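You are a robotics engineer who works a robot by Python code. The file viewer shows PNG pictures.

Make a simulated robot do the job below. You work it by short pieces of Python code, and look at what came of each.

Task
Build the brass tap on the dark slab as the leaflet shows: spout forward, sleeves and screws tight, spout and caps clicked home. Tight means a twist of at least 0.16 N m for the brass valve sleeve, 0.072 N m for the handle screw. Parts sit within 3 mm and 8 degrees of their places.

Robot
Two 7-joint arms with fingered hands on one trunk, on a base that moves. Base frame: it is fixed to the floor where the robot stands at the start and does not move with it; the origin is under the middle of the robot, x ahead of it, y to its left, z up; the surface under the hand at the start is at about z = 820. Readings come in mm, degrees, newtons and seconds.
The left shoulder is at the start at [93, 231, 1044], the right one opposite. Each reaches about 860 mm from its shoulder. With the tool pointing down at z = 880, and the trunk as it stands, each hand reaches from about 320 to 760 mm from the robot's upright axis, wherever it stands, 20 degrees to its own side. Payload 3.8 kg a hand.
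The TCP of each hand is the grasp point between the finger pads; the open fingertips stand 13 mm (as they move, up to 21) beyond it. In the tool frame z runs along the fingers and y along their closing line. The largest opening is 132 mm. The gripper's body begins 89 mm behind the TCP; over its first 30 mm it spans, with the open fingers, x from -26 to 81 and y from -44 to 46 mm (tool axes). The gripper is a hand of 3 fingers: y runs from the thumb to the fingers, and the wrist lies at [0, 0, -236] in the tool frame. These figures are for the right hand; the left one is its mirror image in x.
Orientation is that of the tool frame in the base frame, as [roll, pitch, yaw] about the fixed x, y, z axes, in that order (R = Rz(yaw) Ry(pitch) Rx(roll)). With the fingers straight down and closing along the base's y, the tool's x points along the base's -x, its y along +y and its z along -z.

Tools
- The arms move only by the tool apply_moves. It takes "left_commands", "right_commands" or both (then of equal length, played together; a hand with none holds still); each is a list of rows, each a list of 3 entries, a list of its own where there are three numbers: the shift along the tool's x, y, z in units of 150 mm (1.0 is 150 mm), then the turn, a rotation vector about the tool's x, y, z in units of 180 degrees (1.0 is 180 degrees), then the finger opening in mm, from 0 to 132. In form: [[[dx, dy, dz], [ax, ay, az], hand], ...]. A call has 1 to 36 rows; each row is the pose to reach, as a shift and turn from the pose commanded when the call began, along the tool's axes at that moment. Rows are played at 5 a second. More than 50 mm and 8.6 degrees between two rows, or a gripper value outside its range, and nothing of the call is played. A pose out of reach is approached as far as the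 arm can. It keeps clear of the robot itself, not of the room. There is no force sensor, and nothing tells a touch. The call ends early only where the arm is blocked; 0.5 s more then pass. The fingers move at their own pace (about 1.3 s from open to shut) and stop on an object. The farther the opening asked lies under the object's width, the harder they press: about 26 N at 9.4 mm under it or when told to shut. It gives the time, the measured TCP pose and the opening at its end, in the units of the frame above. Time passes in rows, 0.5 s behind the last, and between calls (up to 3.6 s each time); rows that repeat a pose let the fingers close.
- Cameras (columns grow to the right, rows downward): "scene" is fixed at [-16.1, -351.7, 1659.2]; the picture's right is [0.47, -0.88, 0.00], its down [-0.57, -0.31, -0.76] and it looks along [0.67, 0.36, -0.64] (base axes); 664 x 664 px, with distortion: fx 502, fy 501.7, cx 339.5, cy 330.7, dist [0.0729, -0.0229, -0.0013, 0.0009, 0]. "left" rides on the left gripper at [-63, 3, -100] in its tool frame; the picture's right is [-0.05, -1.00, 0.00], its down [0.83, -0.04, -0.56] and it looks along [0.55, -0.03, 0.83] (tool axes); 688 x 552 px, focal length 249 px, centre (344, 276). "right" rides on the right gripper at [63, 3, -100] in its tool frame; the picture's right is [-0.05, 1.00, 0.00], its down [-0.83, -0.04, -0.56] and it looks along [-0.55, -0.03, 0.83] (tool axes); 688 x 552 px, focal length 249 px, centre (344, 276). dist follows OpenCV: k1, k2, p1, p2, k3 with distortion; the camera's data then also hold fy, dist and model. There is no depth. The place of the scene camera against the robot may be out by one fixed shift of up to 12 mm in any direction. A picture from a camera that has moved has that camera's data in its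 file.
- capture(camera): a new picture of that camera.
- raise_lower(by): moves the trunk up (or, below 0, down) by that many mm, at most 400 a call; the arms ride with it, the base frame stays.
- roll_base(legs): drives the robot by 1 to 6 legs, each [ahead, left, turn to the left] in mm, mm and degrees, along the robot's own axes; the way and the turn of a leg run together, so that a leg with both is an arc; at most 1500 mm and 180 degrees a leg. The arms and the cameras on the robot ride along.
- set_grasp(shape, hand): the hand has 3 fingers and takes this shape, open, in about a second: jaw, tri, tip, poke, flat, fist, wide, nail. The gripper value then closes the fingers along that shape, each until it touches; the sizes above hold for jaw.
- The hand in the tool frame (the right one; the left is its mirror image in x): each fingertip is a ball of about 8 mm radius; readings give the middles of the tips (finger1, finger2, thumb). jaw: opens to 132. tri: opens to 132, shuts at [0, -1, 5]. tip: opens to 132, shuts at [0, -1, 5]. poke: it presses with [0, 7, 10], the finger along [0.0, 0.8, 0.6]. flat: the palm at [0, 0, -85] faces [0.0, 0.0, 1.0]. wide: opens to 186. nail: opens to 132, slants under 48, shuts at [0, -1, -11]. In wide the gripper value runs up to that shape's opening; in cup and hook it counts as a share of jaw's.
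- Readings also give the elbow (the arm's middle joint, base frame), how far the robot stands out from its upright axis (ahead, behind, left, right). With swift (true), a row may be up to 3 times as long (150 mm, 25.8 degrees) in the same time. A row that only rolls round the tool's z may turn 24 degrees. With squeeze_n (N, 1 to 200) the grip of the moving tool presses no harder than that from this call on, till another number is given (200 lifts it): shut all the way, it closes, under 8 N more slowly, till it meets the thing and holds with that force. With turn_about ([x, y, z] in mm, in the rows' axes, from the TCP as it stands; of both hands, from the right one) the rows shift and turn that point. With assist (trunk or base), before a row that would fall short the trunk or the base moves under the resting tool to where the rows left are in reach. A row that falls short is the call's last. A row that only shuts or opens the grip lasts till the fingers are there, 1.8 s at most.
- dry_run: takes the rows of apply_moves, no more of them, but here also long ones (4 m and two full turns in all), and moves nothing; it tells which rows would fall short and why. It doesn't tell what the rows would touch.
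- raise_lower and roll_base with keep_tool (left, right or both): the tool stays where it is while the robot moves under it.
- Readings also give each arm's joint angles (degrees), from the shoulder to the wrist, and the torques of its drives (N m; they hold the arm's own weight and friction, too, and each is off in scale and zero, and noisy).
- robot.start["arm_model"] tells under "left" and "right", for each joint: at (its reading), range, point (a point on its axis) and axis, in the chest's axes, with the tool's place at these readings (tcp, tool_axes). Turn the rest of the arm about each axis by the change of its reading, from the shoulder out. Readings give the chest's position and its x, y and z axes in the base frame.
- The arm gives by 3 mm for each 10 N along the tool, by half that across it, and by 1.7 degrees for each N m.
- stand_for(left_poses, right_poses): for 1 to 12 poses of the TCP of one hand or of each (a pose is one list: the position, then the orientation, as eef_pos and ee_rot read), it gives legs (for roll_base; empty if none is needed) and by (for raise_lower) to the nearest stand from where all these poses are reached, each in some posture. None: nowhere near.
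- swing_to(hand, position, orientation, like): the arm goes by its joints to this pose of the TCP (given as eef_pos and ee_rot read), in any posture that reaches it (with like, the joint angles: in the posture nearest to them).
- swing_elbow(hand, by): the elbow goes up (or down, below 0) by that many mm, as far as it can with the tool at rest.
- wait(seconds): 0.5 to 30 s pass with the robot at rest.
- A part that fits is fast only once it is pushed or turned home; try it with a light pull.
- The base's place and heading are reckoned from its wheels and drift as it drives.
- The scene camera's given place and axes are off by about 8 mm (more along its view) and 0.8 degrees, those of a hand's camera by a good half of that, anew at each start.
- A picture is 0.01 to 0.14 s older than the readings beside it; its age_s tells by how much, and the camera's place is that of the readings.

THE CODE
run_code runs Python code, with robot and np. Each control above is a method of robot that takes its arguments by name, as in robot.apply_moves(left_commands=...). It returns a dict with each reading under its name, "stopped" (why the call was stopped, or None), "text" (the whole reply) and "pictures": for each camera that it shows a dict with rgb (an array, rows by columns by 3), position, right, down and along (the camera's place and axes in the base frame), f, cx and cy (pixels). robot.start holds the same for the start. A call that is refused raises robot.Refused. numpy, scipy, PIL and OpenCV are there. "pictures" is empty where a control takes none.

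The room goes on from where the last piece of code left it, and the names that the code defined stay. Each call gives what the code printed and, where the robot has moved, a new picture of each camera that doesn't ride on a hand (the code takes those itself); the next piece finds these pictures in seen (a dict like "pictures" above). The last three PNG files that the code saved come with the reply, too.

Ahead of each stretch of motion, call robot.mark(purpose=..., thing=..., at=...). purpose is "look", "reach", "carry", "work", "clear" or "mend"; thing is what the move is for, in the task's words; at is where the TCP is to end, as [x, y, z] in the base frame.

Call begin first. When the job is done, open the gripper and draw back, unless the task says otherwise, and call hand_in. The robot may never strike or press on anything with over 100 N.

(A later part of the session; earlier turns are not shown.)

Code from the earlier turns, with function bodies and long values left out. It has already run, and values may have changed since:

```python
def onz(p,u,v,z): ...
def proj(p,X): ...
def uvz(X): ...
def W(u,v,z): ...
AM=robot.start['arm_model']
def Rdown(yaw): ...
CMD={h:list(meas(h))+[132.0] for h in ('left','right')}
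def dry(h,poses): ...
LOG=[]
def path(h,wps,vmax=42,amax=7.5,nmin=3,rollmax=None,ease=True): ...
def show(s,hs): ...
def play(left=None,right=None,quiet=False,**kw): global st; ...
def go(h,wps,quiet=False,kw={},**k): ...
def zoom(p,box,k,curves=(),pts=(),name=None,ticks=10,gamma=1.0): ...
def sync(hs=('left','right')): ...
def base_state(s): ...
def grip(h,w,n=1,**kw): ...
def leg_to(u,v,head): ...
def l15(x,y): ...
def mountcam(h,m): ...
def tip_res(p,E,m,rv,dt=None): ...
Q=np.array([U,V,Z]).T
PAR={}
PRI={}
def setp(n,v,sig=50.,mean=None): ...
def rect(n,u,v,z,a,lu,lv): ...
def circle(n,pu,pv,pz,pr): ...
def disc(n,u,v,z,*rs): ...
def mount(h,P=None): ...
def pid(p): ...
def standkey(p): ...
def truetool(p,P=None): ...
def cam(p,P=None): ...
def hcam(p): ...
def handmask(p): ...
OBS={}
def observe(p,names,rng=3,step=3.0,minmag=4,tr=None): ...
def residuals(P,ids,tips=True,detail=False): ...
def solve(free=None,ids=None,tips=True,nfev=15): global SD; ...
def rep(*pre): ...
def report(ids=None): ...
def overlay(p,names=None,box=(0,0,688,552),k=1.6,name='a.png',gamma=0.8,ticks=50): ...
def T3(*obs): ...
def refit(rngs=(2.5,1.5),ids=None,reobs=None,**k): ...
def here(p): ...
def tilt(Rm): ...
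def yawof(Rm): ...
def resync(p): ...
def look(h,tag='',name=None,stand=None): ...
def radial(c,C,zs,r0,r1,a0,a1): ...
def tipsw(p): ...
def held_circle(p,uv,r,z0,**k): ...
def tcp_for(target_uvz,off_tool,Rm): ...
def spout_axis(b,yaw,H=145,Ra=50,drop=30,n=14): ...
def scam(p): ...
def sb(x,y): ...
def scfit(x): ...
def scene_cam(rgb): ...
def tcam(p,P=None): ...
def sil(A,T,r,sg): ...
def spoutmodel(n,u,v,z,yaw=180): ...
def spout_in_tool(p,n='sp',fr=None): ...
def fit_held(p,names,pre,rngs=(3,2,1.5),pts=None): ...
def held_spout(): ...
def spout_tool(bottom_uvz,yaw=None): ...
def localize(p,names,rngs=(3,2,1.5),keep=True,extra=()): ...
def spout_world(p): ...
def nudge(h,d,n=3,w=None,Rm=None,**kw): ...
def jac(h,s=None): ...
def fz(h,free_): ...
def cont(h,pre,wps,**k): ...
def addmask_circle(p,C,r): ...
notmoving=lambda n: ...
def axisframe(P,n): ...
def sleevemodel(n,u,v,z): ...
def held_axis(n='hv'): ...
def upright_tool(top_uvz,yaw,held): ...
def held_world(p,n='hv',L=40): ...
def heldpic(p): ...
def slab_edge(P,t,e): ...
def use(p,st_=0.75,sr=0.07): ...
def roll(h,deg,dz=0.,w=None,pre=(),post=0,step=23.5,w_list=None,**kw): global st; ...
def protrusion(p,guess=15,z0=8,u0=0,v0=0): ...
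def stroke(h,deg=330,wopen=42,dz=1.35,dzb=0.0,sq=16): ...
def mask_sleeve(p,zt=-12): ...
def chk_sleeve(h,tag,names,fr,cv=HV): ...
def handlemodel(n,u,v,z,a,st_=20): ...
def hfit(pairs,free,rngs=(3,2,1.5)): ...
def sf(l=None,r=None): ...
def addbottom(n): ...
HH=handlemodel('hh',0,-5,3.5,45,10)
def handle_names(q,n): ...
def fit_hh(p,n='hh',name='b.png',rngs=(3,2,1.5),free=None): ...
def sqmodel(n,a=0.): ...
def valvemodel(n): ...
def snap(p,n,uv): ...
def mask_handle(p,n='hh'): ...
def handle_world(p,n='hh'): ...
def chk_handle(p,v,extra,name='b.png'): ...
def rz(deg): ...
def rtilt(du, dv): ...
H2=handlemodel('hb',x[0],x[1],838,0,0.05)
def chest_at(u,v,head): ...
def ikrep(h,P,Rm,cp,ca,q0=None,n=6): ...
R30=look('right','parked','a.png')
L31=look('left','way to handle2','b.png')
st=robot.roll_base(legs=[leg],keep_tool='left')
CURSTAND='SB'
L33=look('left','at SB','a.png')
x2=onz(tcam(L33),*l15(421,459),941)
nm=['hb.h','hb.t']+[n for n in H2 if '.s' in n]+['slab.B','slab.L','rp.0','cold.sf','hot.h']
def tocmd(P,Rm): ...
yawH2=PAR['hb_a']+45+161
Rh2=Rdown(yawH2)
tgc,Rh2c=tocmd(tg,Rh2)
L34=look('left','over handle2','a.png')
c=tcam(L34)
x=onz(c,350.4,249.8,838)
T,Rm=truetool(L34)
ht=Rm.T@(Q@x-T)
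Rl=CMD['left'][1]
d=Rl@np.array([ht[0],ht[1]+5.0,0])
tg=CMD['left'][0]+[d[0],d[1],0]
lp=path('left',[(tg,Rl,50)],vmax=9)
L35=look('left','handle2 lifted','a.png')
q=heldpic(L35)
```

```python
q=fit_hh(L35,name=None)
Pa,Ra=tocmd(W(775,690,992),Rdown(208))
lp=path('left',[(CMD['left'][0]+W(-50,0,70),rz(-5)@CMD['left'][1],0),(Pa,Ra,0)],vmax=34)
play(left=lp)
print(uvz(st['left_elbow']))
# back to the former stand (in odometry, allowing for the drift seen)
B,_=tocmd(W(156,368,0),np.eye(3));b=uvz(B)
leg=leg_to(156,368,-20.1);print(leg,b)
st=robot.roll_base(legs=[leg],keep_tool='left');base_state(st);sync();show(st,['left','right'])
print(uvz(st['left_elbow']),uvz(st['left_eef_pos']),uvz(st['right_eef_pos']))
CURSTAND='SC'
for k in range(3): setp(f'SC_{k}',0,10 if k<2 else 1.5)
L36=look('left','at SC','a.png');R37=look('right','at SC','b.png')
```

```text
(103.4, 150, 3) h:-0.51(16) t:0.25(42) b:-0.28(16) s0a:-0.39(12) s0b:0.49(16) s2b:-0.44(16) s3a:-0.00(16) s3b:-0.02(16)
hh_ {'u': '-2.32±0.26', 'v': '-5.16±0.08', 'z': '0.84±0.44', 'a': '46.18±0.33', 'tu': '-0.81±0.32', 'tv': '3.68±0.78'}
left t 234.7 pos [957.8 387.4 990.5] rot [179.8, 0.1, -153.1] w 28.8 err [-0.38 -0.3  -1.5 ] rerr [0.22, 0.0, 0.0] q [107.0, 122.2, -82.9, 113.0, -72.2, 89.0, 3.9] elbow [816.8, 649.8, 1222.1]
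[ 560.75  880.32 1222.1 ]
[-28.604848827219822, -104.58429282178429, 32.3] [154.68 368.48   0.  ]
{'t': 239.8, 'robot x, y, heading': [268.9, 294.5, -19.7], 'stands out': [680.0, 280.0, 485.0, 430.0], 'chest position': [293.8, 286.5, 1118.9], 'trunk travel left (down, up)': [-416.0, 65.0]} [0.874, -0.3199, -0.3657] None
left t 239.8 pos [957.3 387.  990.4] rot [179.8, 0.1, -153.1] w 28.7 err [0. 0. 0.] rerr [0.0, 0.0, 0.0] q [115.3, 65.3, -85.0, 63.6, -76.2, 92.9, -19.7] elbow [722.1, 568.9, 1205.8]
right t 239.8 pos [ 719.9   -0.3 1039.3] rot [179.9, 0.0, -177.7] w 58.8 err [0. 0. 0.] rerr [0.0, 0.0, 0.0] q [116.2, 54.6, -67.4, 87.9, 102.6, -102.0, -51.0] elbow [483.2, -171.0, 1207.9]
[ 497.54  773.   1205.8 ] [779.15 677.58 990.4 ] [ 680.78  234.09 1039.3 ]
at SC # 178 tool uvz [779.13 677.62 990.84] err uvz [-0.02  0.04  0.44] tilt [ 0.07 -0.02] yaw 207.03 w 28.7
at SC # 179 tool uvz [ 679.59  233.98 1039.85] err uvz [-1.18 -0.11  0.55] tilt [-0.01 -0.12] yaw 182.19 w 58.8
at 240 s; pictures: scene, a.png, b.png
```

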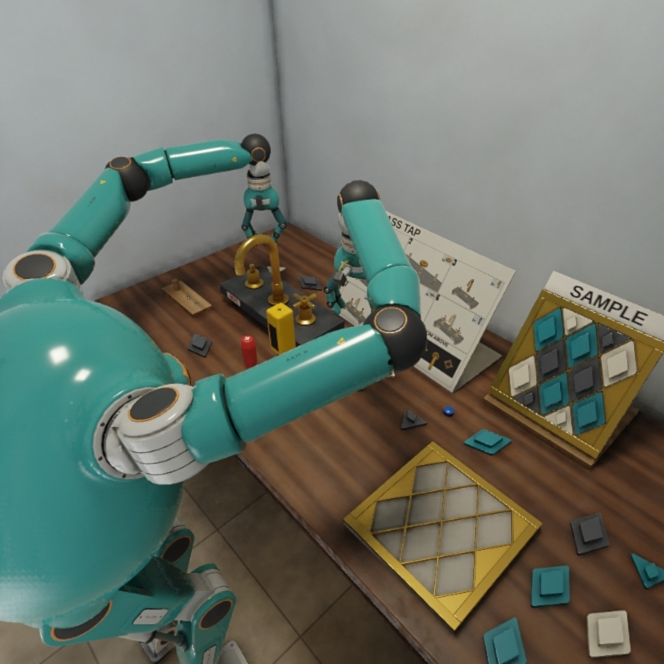

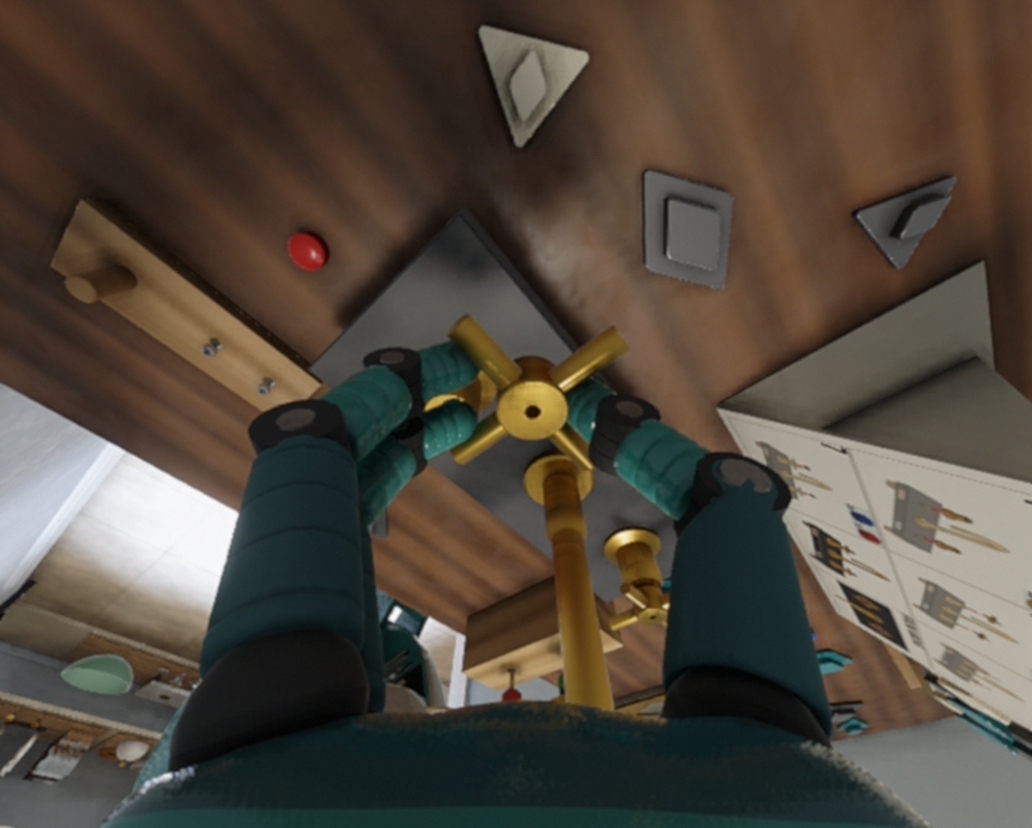

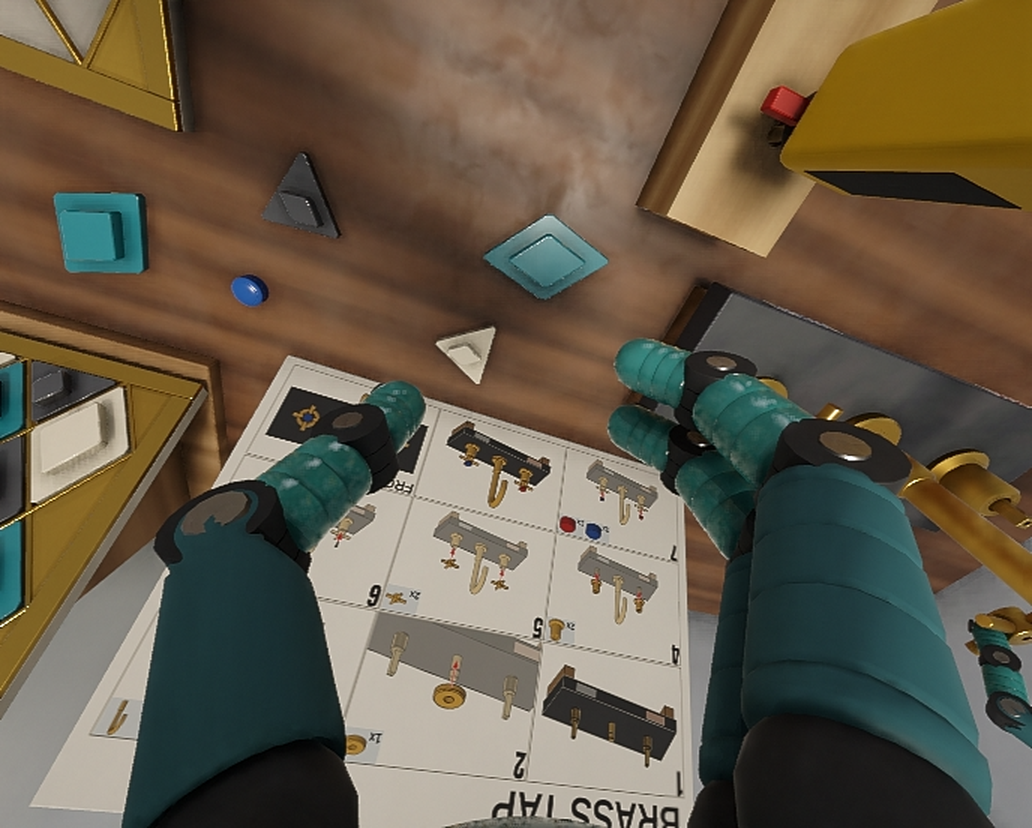

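```python
use(L36);use(R37);mask_handle(L36)
# rough start from landmarks
xa=onz(tcam(L36),*l15(211,346),845);xb=onz(tcam(L31),*l15(188,331),845);print('sc2',W(*(xb-xa)))
xa=onz(tcam(R37),*l15(249,290),828);xb=onz(tcam(R30),*l15(251,294),828);print('blue',W(*(xb-xa)))
xa=onz(tcam(L36),*l15(463,209),880);xb=onz(tcam(L31),*l15(457,241),880);print('corner',W(*(xb-xa)))
PAR['SC_0'],PAR['SC_1']=W(*(xb-xa))[:2]
ia,ib=pid(L36),pid(R37)
hfit([(L36,['slab.B','slab.L','cold.sf','sc1.0','sc2.0','plate.F','plate.L','block.L']),(R37,['slab.F','slab.R','block.B','block.R','hot.sf'])],lambda n:n.startswith(('SC_',f'n{ia}_',f'n{ib}_')),rngs=(5,4,3,2,1.5))
rep('SC',f'n{ia}_',f'n{ib}_')
overlay(L36,['slab.B','slab.L','cold.sf','sc1.0','sc2.0','plate.F','plate.L','block.L','rp.0'],(0,100,500,500),2.2,'a.png')
overlay(R37,['slab.F','slab.R','block.B','block.R','hot.sf'],(380,0,688,380),3,'b.png')
```

```text
sc2 [-2.2   5.05  0.  ]
blue [7.43 2.57 0.  ]
corner [0.92 6.03 0.  ]
(117.0, 250, 1)
178:slab.B 0.00/0.05(15); 178:slab.L 0.07/0.12(29); 178:cold.sf 0.39/0.39(16); 178:sc2.0 -1.19/1.19(7); 178:plate.F -0.03/0.05(39); 178:plate.L 0.01/0.09(16); 178:block.L 0.11/0.11(24); 179:slab.F -0.20/0.27(37); 179:slab.R 0.78/0.78(8); 179:block.B 0.02/0.12(22); 179:block.R -0.14/0.14(28); 179:hot.sf -0.02/0.15(9)
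SC {'_0': '1.89±0.55', '_1': '4.36±0.54', '_2': '0.50±0.05'}
n178_ {'0': '-0.30±0.56', '1': '0.29±0.55', '2': '0.53±0.25', '3': '-0.07±0.03', '4': '-0.06±0.05', '5': '0.01±0.05'}
n179_ {'0': '0.31±0.56', '1': '-0.26±0.55', '2': '-0.15±0.49', '3': '-0.11±0.06', '4': '0.00±0.07', '5': '-0.03±0.05'}
at 240 s; pictures: a.png, b.png
```

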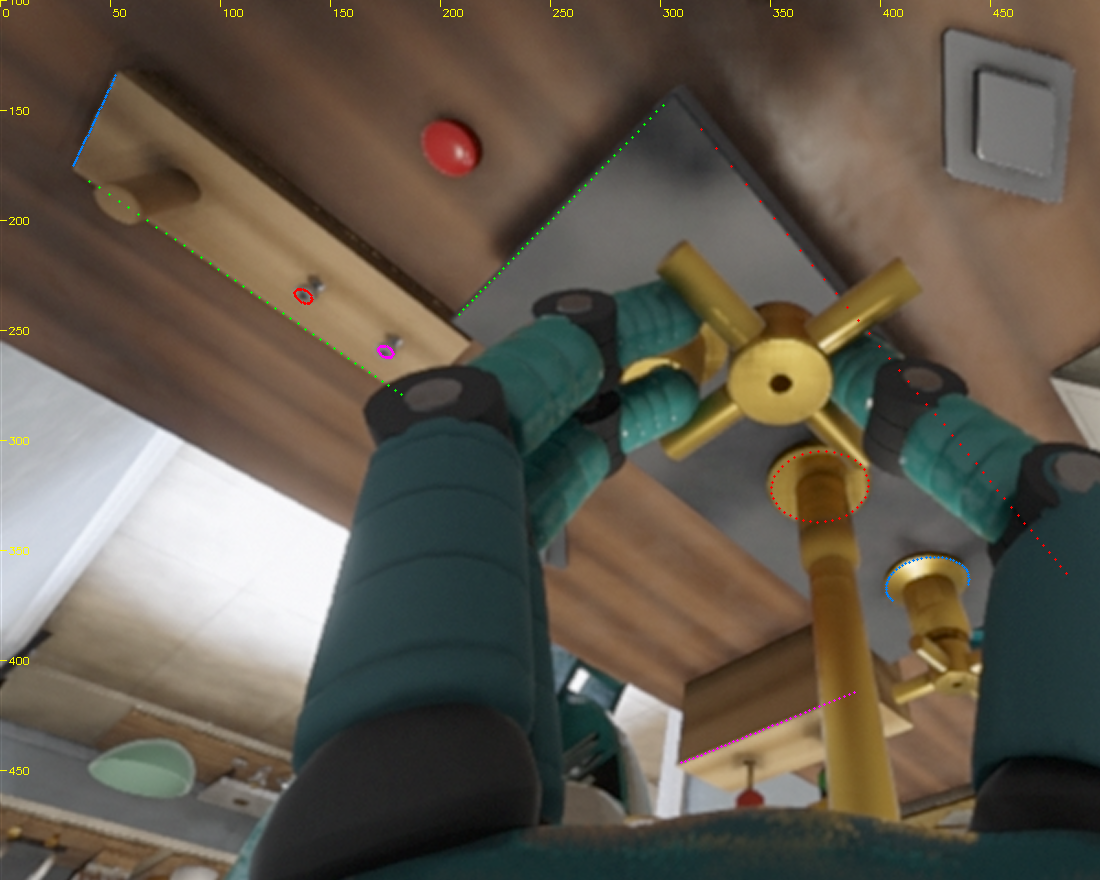

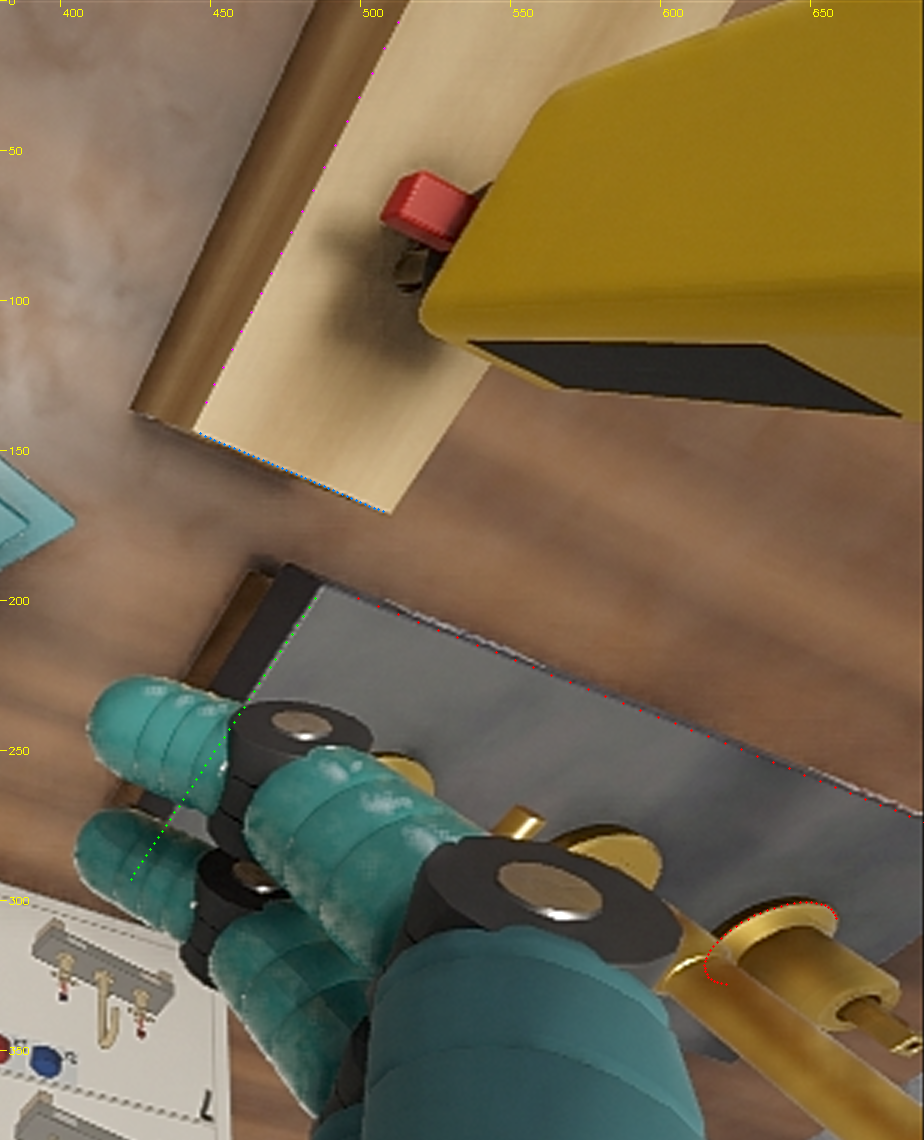

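```python
HG0={k:PAR[k] for k in PAR if k.startswith('hg_')}
_fit_hh=fit_hh
def fit_hh(p,n='hh',name='b.png',rngs=(3,2,1.5),free=None):
    if p['hand']=='right': return _fit_hh(p,n,name,rngs,free)
    PRI['hh_z']=(HZ,0.5);PRI['hh_tu']=(0,0.6);PRI['hh_tv']=(0,0.6)
    return _fit_hh(p,n,name,rngs,free=lambda k:k.startswith(('hh_',)) or k in('hg_r','hg_rh','hg_rs','hg_rb'))
HZ=4.1;PAR['hh_z']=4.1;PAR['hh_u']=-0.5
q=fit_hh(L35,name=None);rep('hg')
q=fit_hh(L36);rep('hg')
held=held_axis('hh');yawC=161+90-0.5-PAR['hh_a']
top=np.array([PAR['hot_u'],PAR['hot_v'],941.3])
Ph,Rh_=tocmd(*upright_tool(top+[0,0,18+8],yawC,held))
lp=path('left',[(Ph+W(10,3,12),Rh_,0),(Ph,Rh_,0)],vmax=14)
play(left=lp)
free_l=np.array(st['left_joint torques'])
L37=look('left','handle2 over hot','a.png')
e=chk_handle(L37,'hot',['slab.B','slab.L'])
```

```text
(26.0, 134, 2) h:0.02(16) t:0.02(43) b:0.01(16) s0a:0.02(13) s0b:0.06(16) s3a:-0.04(15) s3b:-0.04(15)
hh_ {'u': '-0.26±0.30', 'v': '-4.66±0.07', 'z': '4.31±0.48', 'a': '43.56±0.24', 'tu': '0.60±0.45', 'tv': '-0.39±0.47'}
hg {'_r': '11.41±0.08', '_rh': '2.48±0.06', '_rs': '4.74±0.04', '_d': '6.99±0.00', '_L': '36.00±0.00', '_H': '17.24±0.00', '_rb': '12.05±0.15'}
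(92.3, 157, 1) h:-0.01(16) t:-0.03(44) b:0.03(16) s0a:0.04(12) s0b:-0.08(16) s1a:-0.02(14) s2b:0.25(14) s3a:-0.01(16) s3b:-1.19(9)
hh_ {'u': '-0.71±0.30', 'v': '-4.48±0.07', 'z': '4.24±0.48', 'a': '43.00±0.16', 'tu': '1.36±0.25', 'tv': '-1.18±0.43'}
hg {'_r': '11.37±0.09', '_rh': '2.45±0.07', '_rs': '4.59±0.04', '_d': '6.99±0.00', '_L': '36.00±0.00', '_H': '17.24±0.00', '_rb': '12.44±0.11'}
left t 241.4 pos [890.2 397.8 963.7] rot [-178.7, 1.2, -153.0] w 28.7 err [-0.54  0.09  0.71] rerr [-0.18, 0.09, -0.01] q [112.2, 77.3, -84.1, 90.2, -77.4, 86.3, -5.9] elbow [697.2, 633.8, 1206.6]
handle2 over hot # 182 tool uvz [711.31 670.36 963.29] err uvz [-1.42  4.32  0.31] tilt [-1.81 -0.08] yaw 207.57 w 28.7
(72.6, 156, 2) h:0.03(16) t:0.04(43) b:-0.00(15) s0a:-0.15(12) s0b:0.85(12) s1a:0.20(16) s2b:-0.08(16) s3a:0.02(16) s3b:-0.02(10)
hh_ {'u': '-0.53±0.30', 'v': '-4.55±0.07', 'z': '4.32±0.48', 'a': '43.60±0.16', 'tu': '-0.87±0.24', 'tv': '-0.03±0.42'}
loc (67.2, 124, 2) [-0.05 -0.17  2.06 -0.02 -0.02  0.05] hot.st:0.16/0.21(15) hot.sh:-0.23/0.35(12) hot.sf:0.95/0.95(31) slab.B:-0.16/0.16(36) slab.L:0.06/0.24(30)
top-stem [-0.53 -0.97 29.22] bottom-stem [ 0.23 -0.74 11.24] tilt [-2.42 -0.72] angle 0.23 tool [711.32 670.18 965.35] cmd [712.73 666.04 962.99]
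at 241 s; pictures: scene, a.png, b.png
```

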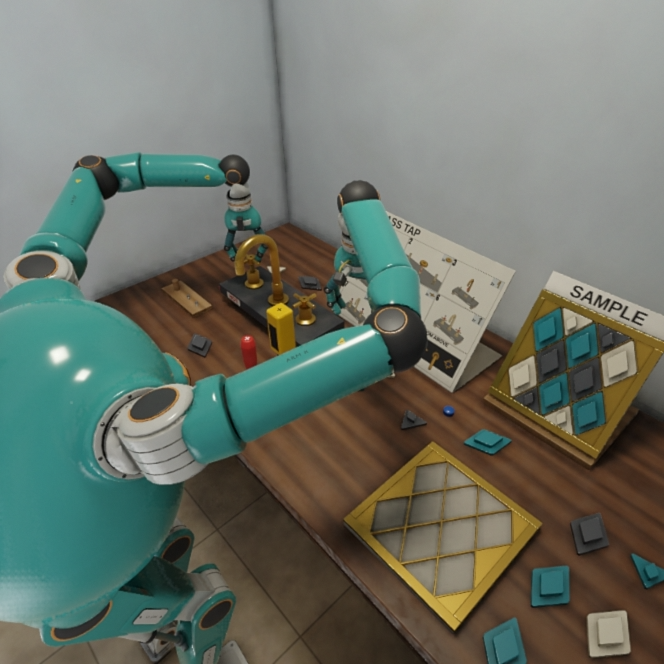

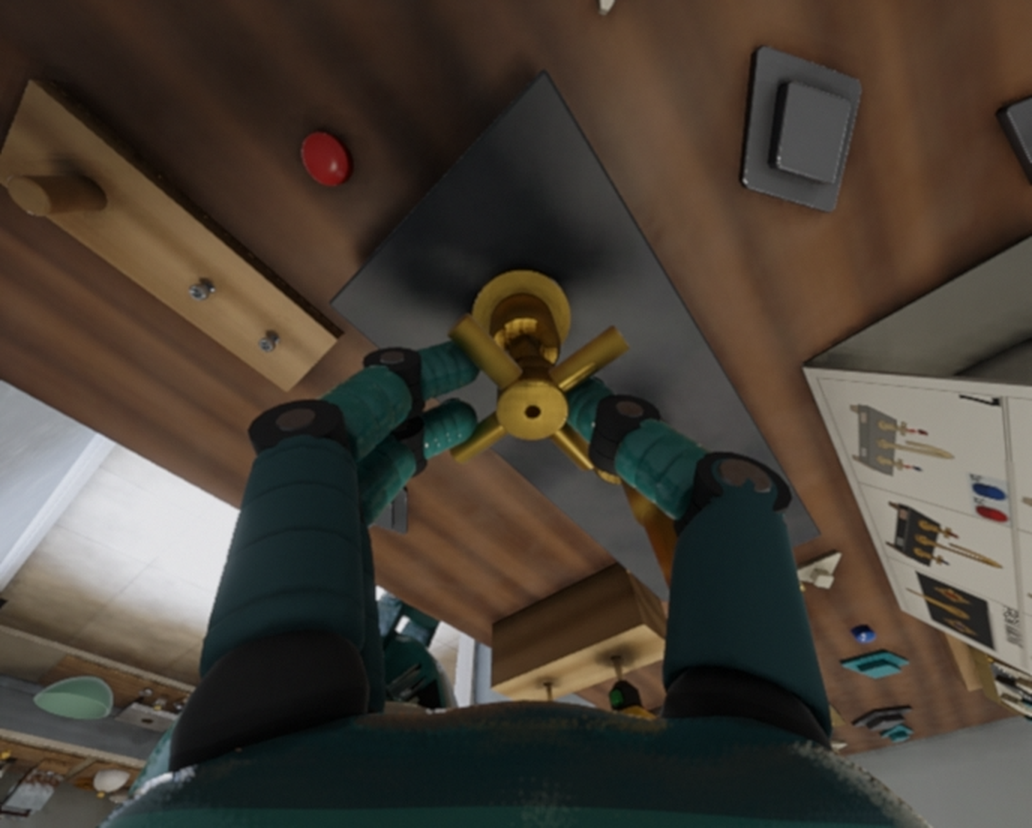

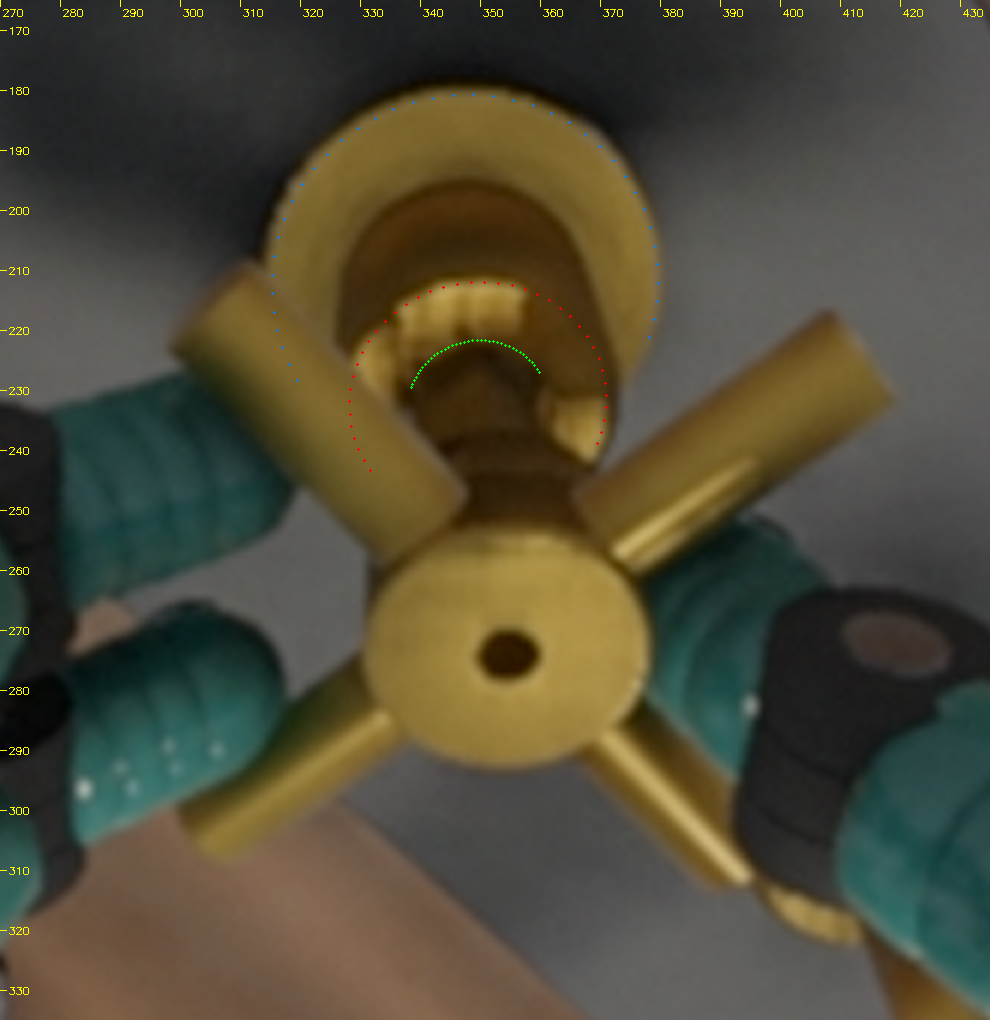

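```python
SG0={k:PAR[k] for k in PAR if k.startswith('sg_')}
def fit_hh_level(p):
    PAR['hh_tu']=PAR['hh_tv']=0;PAR['hh_z']=HZ
    q=heldpic(p);i=pid(q);q['mask']=np.zeros((552,688),np.uint8);names=handle_names(q,'hh')
    for rng in (2,1.5):
        observe(q,names,rng);o=solve(free=lambda k:k in('hh_u','hh_v','hh_a','hg_r','hg_rh','hg_rs','hg_rb'),ids=[i],tips=False)
    for k in [k for k in OBS if k[0]==i]: del OBS[k]
    print('held',[round(PAR['hh_'+k],2) for k in 'uva'])
def chk2(p,v,names,extra=('sg_rf','sg_rt')):
    i=pid(p);use(p)
    for k in range(6): PAR[f'n{i}_{k}']=0
    PAR.update(SG0)
    for k in SG0: PRI[k]=(SG0[k],0.5)
    localize(p,names,keep=False,extra=extra)
    t,b,tl,ang=handle_world(p);top=np.array([PAR[v+'_u'],PAR[v+'_v'],PAR[v+'_z']])
    print('   rf,rt',round(PAR['sg_rf'],2),round(PAR['sg_rt'],2),'top-stem',t-top,'bottom-stem',b-top,'tilt',tl,'angle',round(ang,2))
    PAR.update(SG0);return b-top
fit_hh_level(L37)
for hz in (940.5,942.0):
    PAR['hot_z']=hz;print(hz)
    chk2(L37,'hot',['hot.sf'])
    chk2(L37,'hot',['hot.sf','hot.st'])
    chk2(L37,'hot',['hot.sf','hot.st','slab.B','slab.L'])
```

```text
held [-0.66, -4.61, 43.65]
940.5
loc (5.6, 36, 0) [-0.44 -0.92  0.19 -0.01  0.   -0.  ] hot.sf:-0.02/0.07(36)
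   rf,rt 25.38 14.0 top-stem [-0.67 -1.94 27.17] bottom-stem [-0.1  -1.92  9.18] tilt [-1.81 -0.06] angle 0.21
loc (10.7, 52, 0) [-0.43 -0.84  0.02 -0.03  0.   -0.  ] hot.sf:0.01/0.15(36) hot.st:-0.00/0.13(16)
   rf,rt 25.41 14.08 top-stem [-0.7  -1.86 27.  ] bottom-stem [-0.13 -1.84  9.01] tilt [-1.82 -0.05] angle 0.21
loc (34.5, 132, 1) [ 0.22 -0.32  1.87  0.   -0.01 -0.01] hot.sf:0.10/0.21(36) hot.st:0.06/0.14(16) slab.B:0.01/0.06(47) slab.L:0.16/0.21(33)
   rf,rt 25.83 14.28 top-stem [-0.26 -1.16 28.85] bottom-stem [ 0.32 -1.13 10.85] tilt [-1.83 -0.08] angle 0.2
942.0
loc (7.1, 36, 0) [-0.73 -1.16  0.36 -0.02  0.01 -0.  ] hot.sf:-0.03/0.08(36)
   rf,rt 25.25 14.0 top-stem [-0.87 -2.26 25.84] bottom-stem [-0.3  -2.25  7.85] tilt [-1.81 -0.06] angle 0.21
loc (11.8, 52, 0) [-0.77 -1.11  0.32 -0.02  0.   -0.  ] hot.sf:-0.01/0.13(36) hot.st:0.02/0.12(16)
   rf,rt 25.24 14.02 top-stem [-0.92 -2.23 25.8 ] bottom-stem [-0.35 -2.21  7.8 ] tilt [-1.82 -0.05] angle 0.21
loc (42.8, 127, 1) [ 0.05 -0.4   2.77  0.03 -0.02 -0.01] hot.sf:0.09/0.21(36) hot.st:0.06/0.14(15) slab.B:0.02/0.06(45) slab.L:0.20/0.26(31)
   rf,rt 25.78 14.27 top-stem [-0.39 -1.29 28.25] bottom-stem [ 0.18 -1.26 10.26] tilt [-1.82 -0.11] angle 0.2
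at 241 s; pictures: none, as the robot has not moved
```

```python
PAR['hot_z']=941.2
def retilt(h,Rn,pivot_tool):
    P,Rm,_=CMD[h];return uvz(P+Rm@np.array(pivot_tool)-Rn@np.array(pivot_tool)-P)
Rn=rtilt(1.7,0.05)@rz(-0.6)@CMD['left'][1]
d=retilt('left',Rn,[0.6,-4.6,14])+[0,1.6,-6.5];print(d)
nudge('left',d,n=4,Rm=Rn)
L38=look('left','handle2 at stem')
fit_hh_level(L38)
chk2(L38,'hot',['hot.sf','hot.st']);chk2(L38,'hot',['hot.sf','hot.st','slab.B','slab.L']);print('fz',fz('left',free_l))
overlay(L38,['hot.sf','hot.st','hot.sh'],(270,165,435,335),6,'b.png',ticks=10)
```

```text
[ 0.45  1.65 -6.41]
left t 242.5 pos [890.6 398.3 955.6] rot [-179.8, 0.4, -153.4] w 28.7 err [-1.11 -0.82 -0.97] rerr [-0.05, -0.32, 0.21] q [111.4, 76.5, -84.3, 88.4, -77.0, 86.9, -7.6] elbow [699.8, 631.8, 1199.3]
handle2 at stem # 185 tool uvz [711.92 673.11 954.55] err uvz [-1.26  5.42 -2.02] tilt [-0.37  0.02] yaw 206.93 w 28.7
held [-0.55, -4.38, 43.28]
loc (23.1, 58, 2) [-0.78 -1.14  0.56 -0.01  0.   -0.  ] hot.sf:-0.05/0.10(38) hot.st:0.07/0.30(20)
   rf,rt 25.01 13.92 top-stem [-0.33  0.7  18.03] bottom-stem [-0.22  0.69  0.03] tilt [-0.37  0.04] angle -0.79
loc (29.8, 143, 2) [-0.72 -1.18  0.48 -0.03 -0.    0.02] hot.sf:-0.03/0.11(37) hot.st:0.03/0.31(20) slab.B:-0.05/0.08(29) slab.L:-0.09/0.25(57)
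   rf,rt 25.04 13.95 top-stem [-0.27  0.68 17.95] bottom-stem [-0.15  0.66 -0.05] tilt [-0.38  0.05] angle -0.77
fz 0.24739807187348406
at 243 s; pictures: scene, b.png
```

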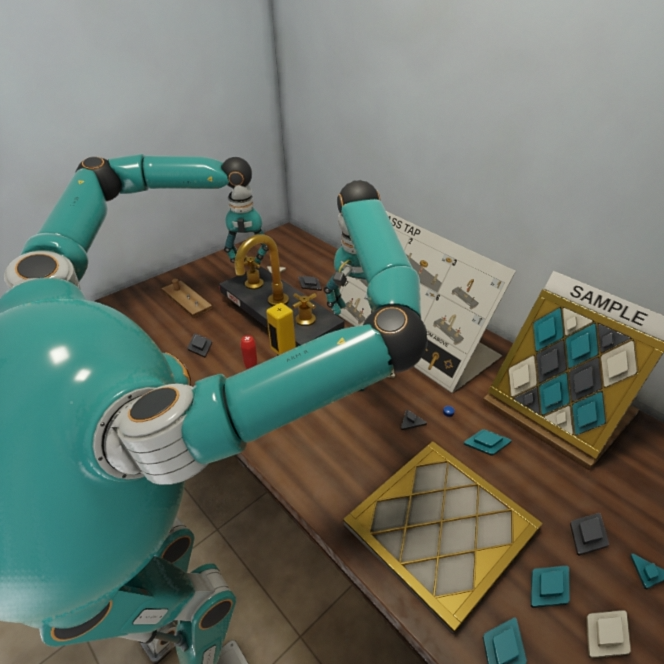

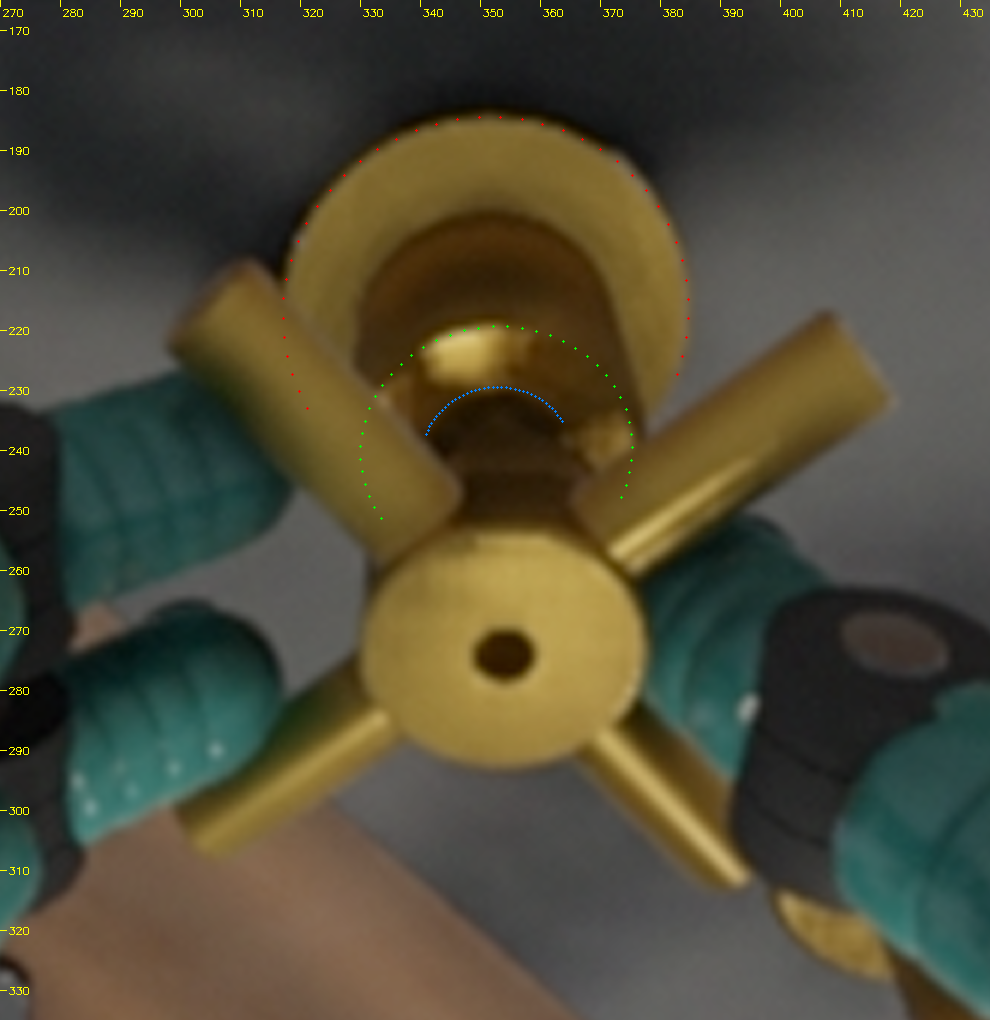

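```python
P,Rm,_=CMD['left'];d1=W(0.2,-0.7,0)
play(left=[(P+d1+[0,0,-0.3],Rm,0),(P+d1+[0,0,-1.5],Rm,0),(P+d1+[0,0,-3],Rm,0),(P+d1+[0,0,-4.5],Rm,0)])
L39=look('left','handle2 entering')
fit_hh_level(L39)
chk2(L39,'hot',['hot.sf','hot.st','slab.B','slab.L']);print('fz',fz('left',free_l))
overlay(L39,['hot.sf','hot.st','hot.sh'],(270,165,435,335),6,'b.png',ticks=10)
```

```text
left t 243.7 pos [892.5 398.  953.8] rot [-179.8, 0.4, -153.4] w 28.7 err [ 0.83 -0.39  1.73] rerr [-0.05, -0.32, 0.21] q [111.1, 76.3, -84.3, 88.6, -77.2, 86.4, -7.3] elbow [701.8, 629.7, 1198.7]
handle2 entering # 187 tool uvz [712.06 670.85 953.31] err uvz [-1.32  3.86  1.24] tilt [-0.44  0.03] yaw 207.05 w 28.7
held [-0.56, -4.35, 43.22]
loc (35.4, 139, 2) [-0.24 -0.32 -1.28 -0.    0.02 -0.06] hot.sf:-0.01/0.12(38) hot.st:0.06/0.24(13) slab.B:0.04/0.08(33) slab.L:-0.08/0.21(55)
   rf,rt 25.0 13.79 top-stem [ 0.01 -0.58 14.95] bottom-stem [ 0.15 -0.6  -3.05] tilt [-0.42  0.04] angle -0.79
fz -0.45023964432271596
at 244 s; pictures: scene, b.png
```

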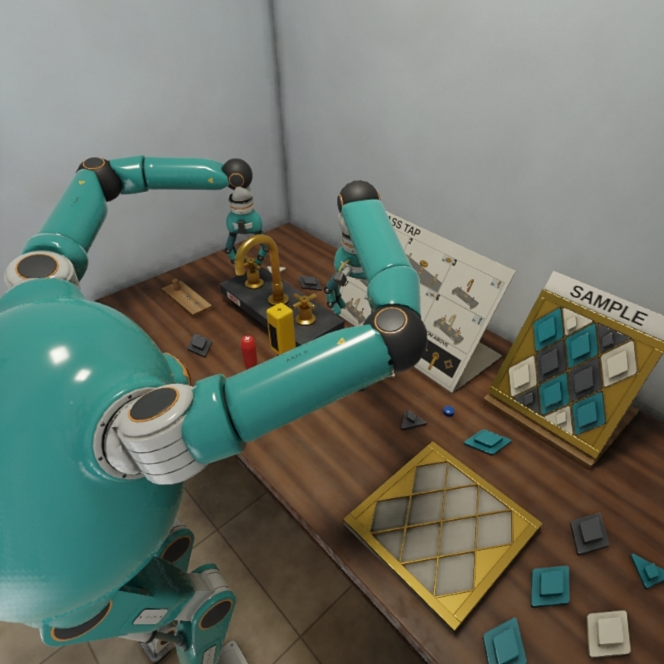

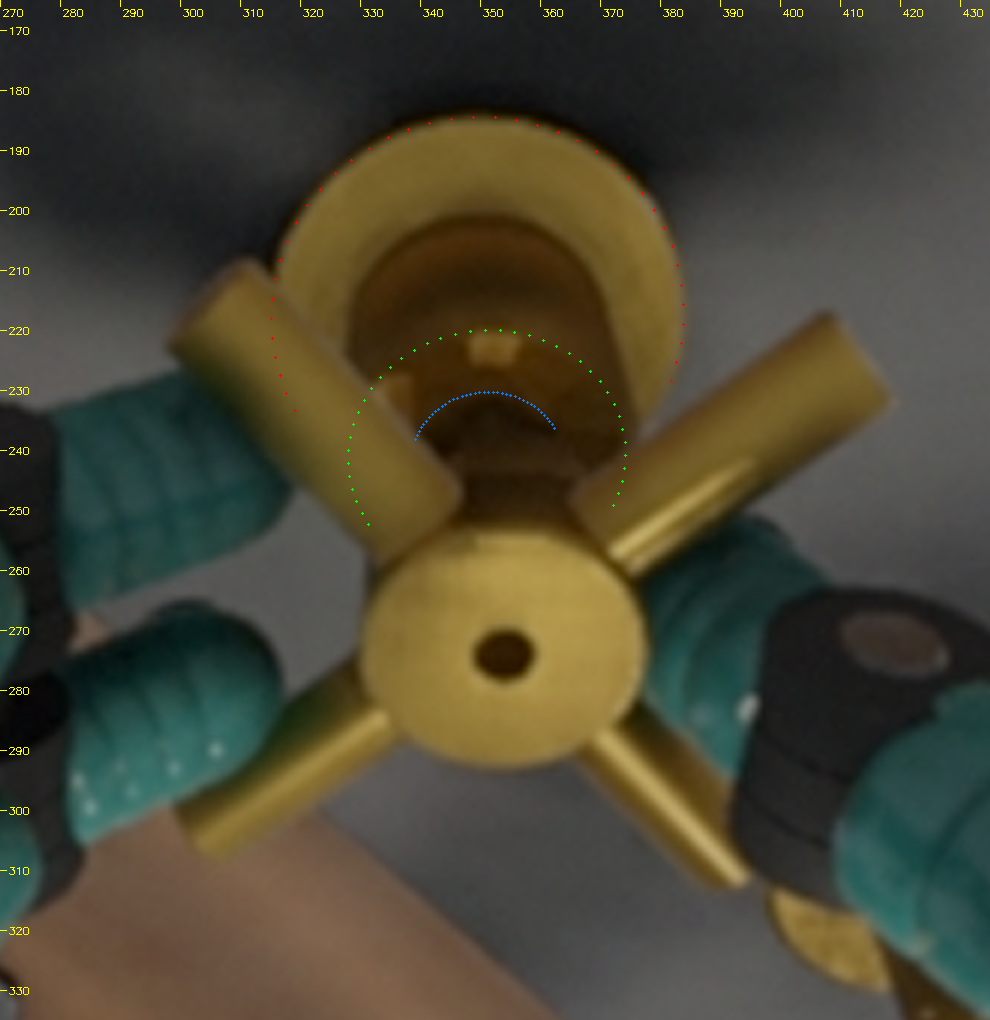

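```python
robot.mark(purpose='work',thing='push the cross handle home on the hot stem',at=[float(x) for x in CMD['left'][0]+[0,0,-10]])
nudge('left',(0,0.2,-6.0),n=3,quiet=True);f1=fz('left',free_l);print('fz',f1)
if f1>-4:
    nudge('left',(0,0,-8.5),n=4)
L40=look('left','handle2 seated')
fit_hh(L40,name=None)
chk2(L40,'hot',['hot.sf','hot.st','slab.B','slab.L']);print('fz',fz('left',free_l))
overlay(L40,['hot.sf','hot.st','hot.sh'],(270,165,435,335),6,'b.png',ticks=10)
```

```text
fz 0.0038691321240098813
left t 245.6 pos [891.9 398.3 941.3] rot [-179.6, 0.4, -153.5] w 28.3 err [ 0.17 -0.28  3.73] rerr [-0.23, -0.41, 0.11] q [109.7, 76.2, -84.5, 89.0, -77.9, 84.9, -7.1] elbow [701.0, 627.5, 1195.4]
handle2 seated # 189 tool uvz [712.95 672.37 939.9 ] err uvz [-0.44  5.18  2.32] tilt [-0.51 -0.05] yaw 207.01 w 28.3
(87.8, 144, 2) h:0.03(16) t:-0.00(45) s0a:-0.14(11) s0b:0.31(15) s1a:0.06(16) s2b:-0.46(16) s3a:0.10(16) s3b:-0.14(9)
hh_ {'u': '-1.13±0.31', 'v': '-3.93±0.07', 'z': '4.46±0.49', 'a': '42.44±0.19', 'tu': '0.04±0.27', 'tv': '-0.47±0.45'}
loc (55.8, 146, 2) [-0.08 -0.32  1.2   0.02  0.01  0.01] hot.sf:0.10/0.36(39) hot.st:0.01/0.05(19) slab.B:-0.00/0.09(55) slab.L:0.09/0.29(33)
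   rf,rt 26.15 14.56 top-stem [0.34 0.86 4.37] bottom-stem [  0.38   0.98 -13.63] tilt [-0.13 -0.36] angle -1.54
fz -4.529323542450815
at 246 s; pictures: scene, b.png
```

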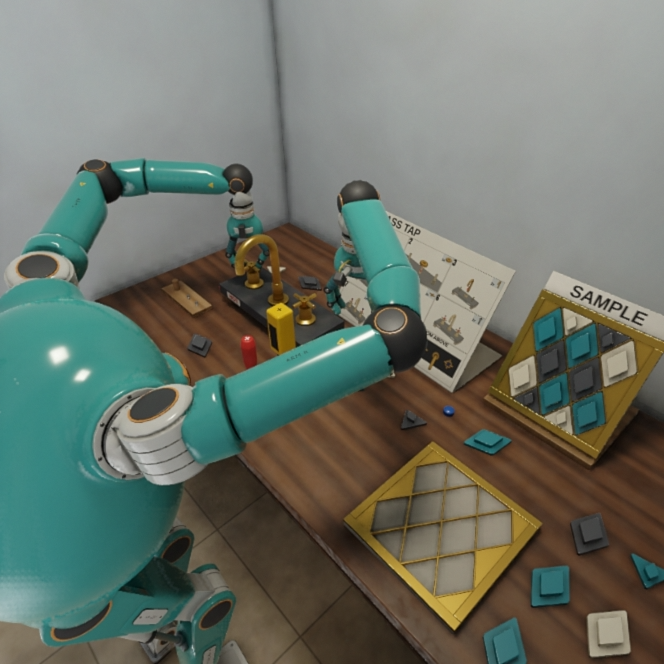

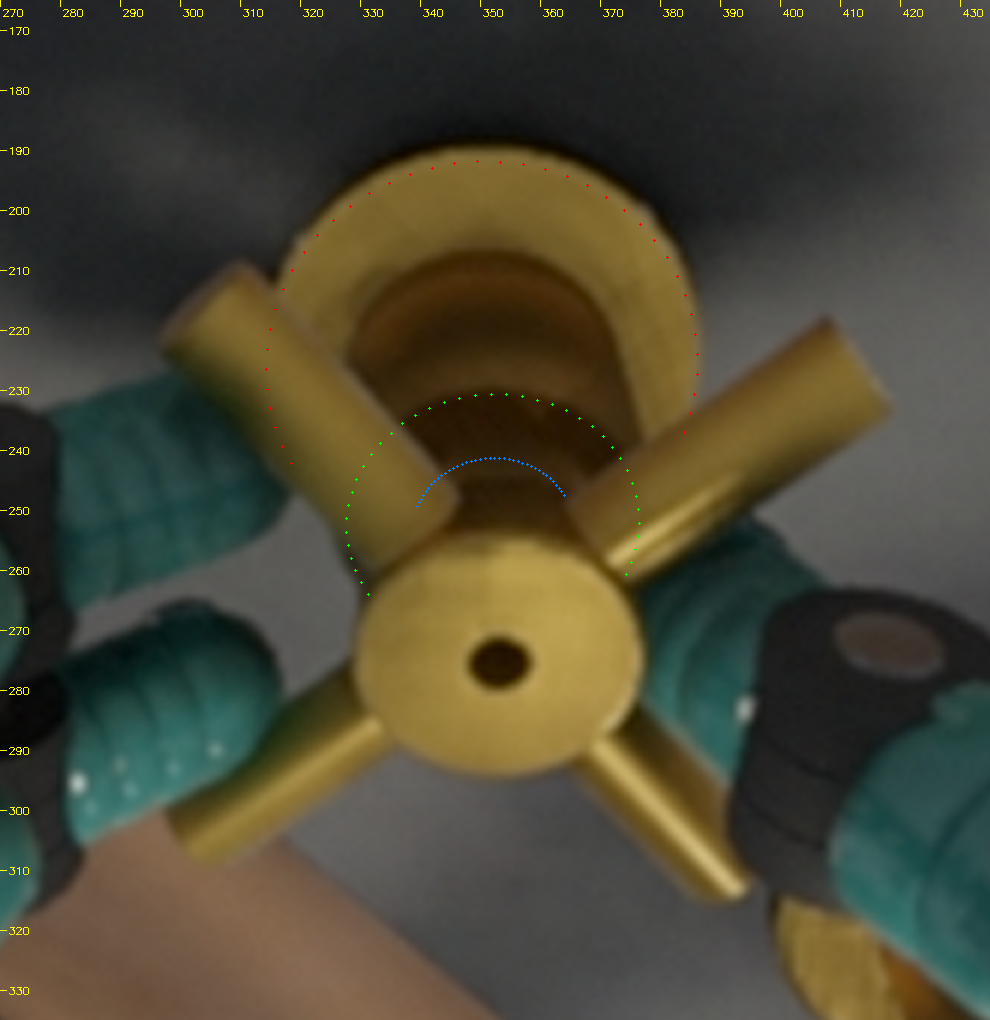

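```python
robot.mark(purpose='clear',thing='cross handle on the hot stem',at=[float(x) for x in CMD['left'][0]+[0,0,60]])
grip('left',56);print(st['left_fingertips'])
L41=look('left','handle2 released','a.png')
C=np.array([475,342,960.])
out=[]
for i,p in enumerate(LOG):
    if p.get('stand') not in('SA','SC','SB','S0','S1'): continue
    c=tcam(p);ok=0
    for z in (895,920,960,1000):
        uv=proj(c,[475,342,z])[0]
        ok+= bool(5<uv[0]<683 and 5<uv[1]<540 and not handmask(p)[int(uv[1]),int(uv[0])])
    if ok>=3: out.append((round(np.linalg.norm(c['position']-C)),i,p['tag'],p['hand'],p['stand'],ok,proj(c,C)[0].round().tolist()))
for o in sorted(out)[:25]: print(o)
print(np.array(AM['left']['range']).tolist())
```

```text
left t 246.9 pos [892.4 397.1 938.1] rot [-179.8, 0.3, -153.5] w 55.5 err [ 0.67 -1.48  0.53] rerr [-0.1, -0.23, 0.11] q [109.6, 76.0, -84.6, 89.0, -78.0, 84.8, -7.1] elbow [703.5, 630.6, 1193.2]
[[-12.1, 35.0, 4.8], [11.9, 36.2, 5.5], [0.1, -37.3, 4.0]]
handle2 released # 191 tool uvz [713.22 672.44 937.17] err uvz [-0.17  5.26 -0.41] tilt [-0.44 -0.03] yaw 207.04 w 55.5
(355, 15, 'way to ring', 'left', 'SA', 3, [464.0, 384.0])
(363, 12, 'raised', 'left', 'S1', 4, [524.0, 101.0])
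(431, 43, 'ring placed', 'left', 'SA', 3, [265.0, 451.0])
(502, 13, 'standA', 'left', 'SA', 4, [588.0, 253.0])
[[-66.0, 170.0], [-23.0, 147.0], [-147.0, 147.0], [2.0, 144.0], [-164.0, 164.0], [-115.0, 115.0], [-172.0, 172.0]]
at 247 s; pictures: scene, a.png
```

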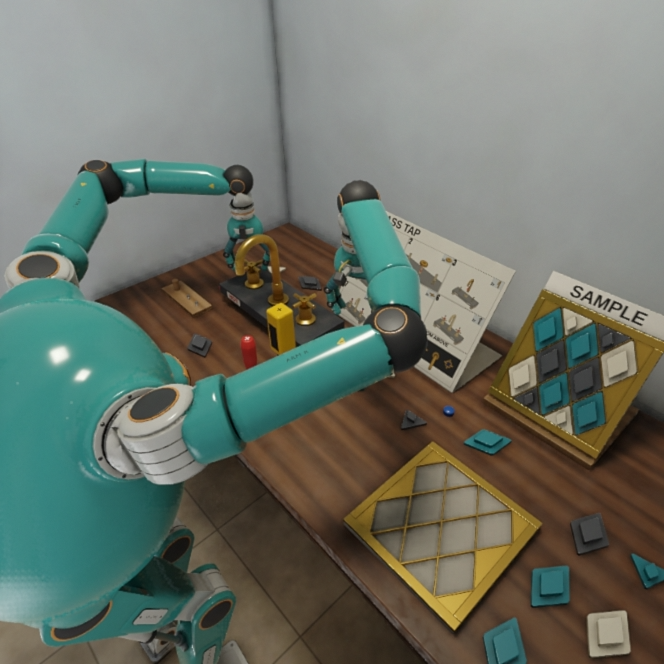

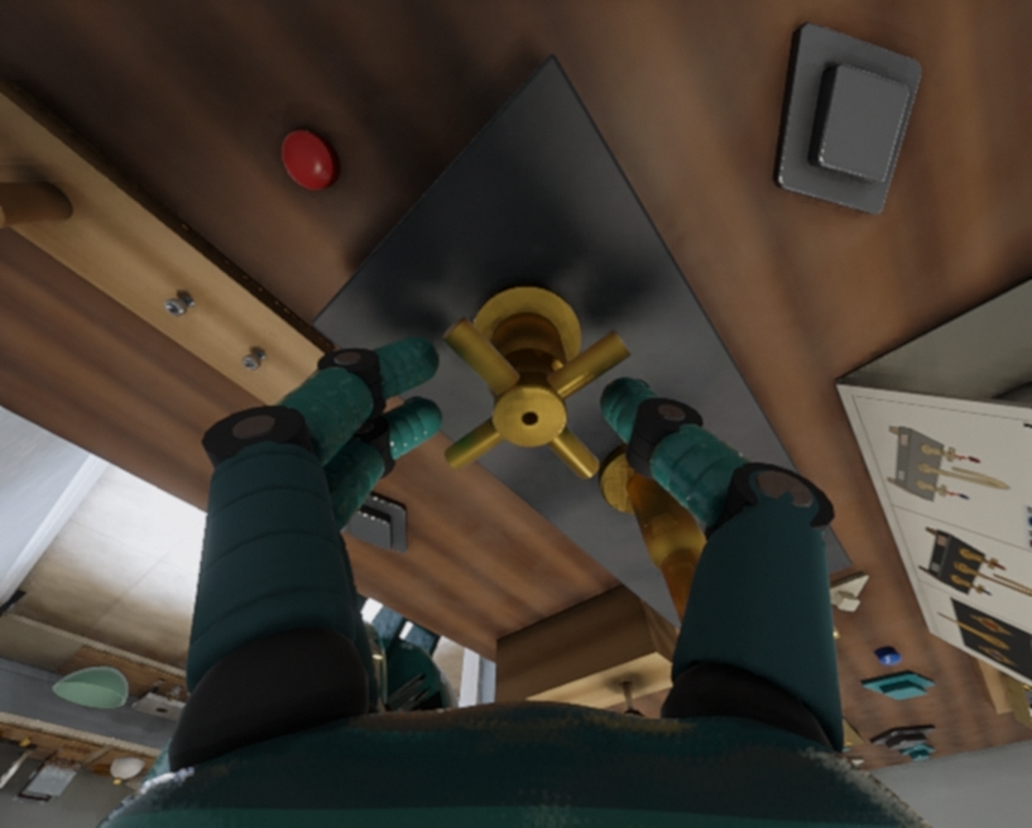

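```python
for nm,i,box,k in (('a',15,(400,290,580,480),5.5),('b',12,(440,30,640,180),5.5),('c',43,(200,380,360,520),6.5)):
    p=LOG[i];c=tcam(p)
    ax=[proj(c,[475,342,z])[0] for z in range(890,1011,10)]
    zoom(p,box,k,[ax],name=nm+'.png',ticks=20,gamma=0.8)
```

```text
at 247 s; pictures: a.png, b.png, c.png
```

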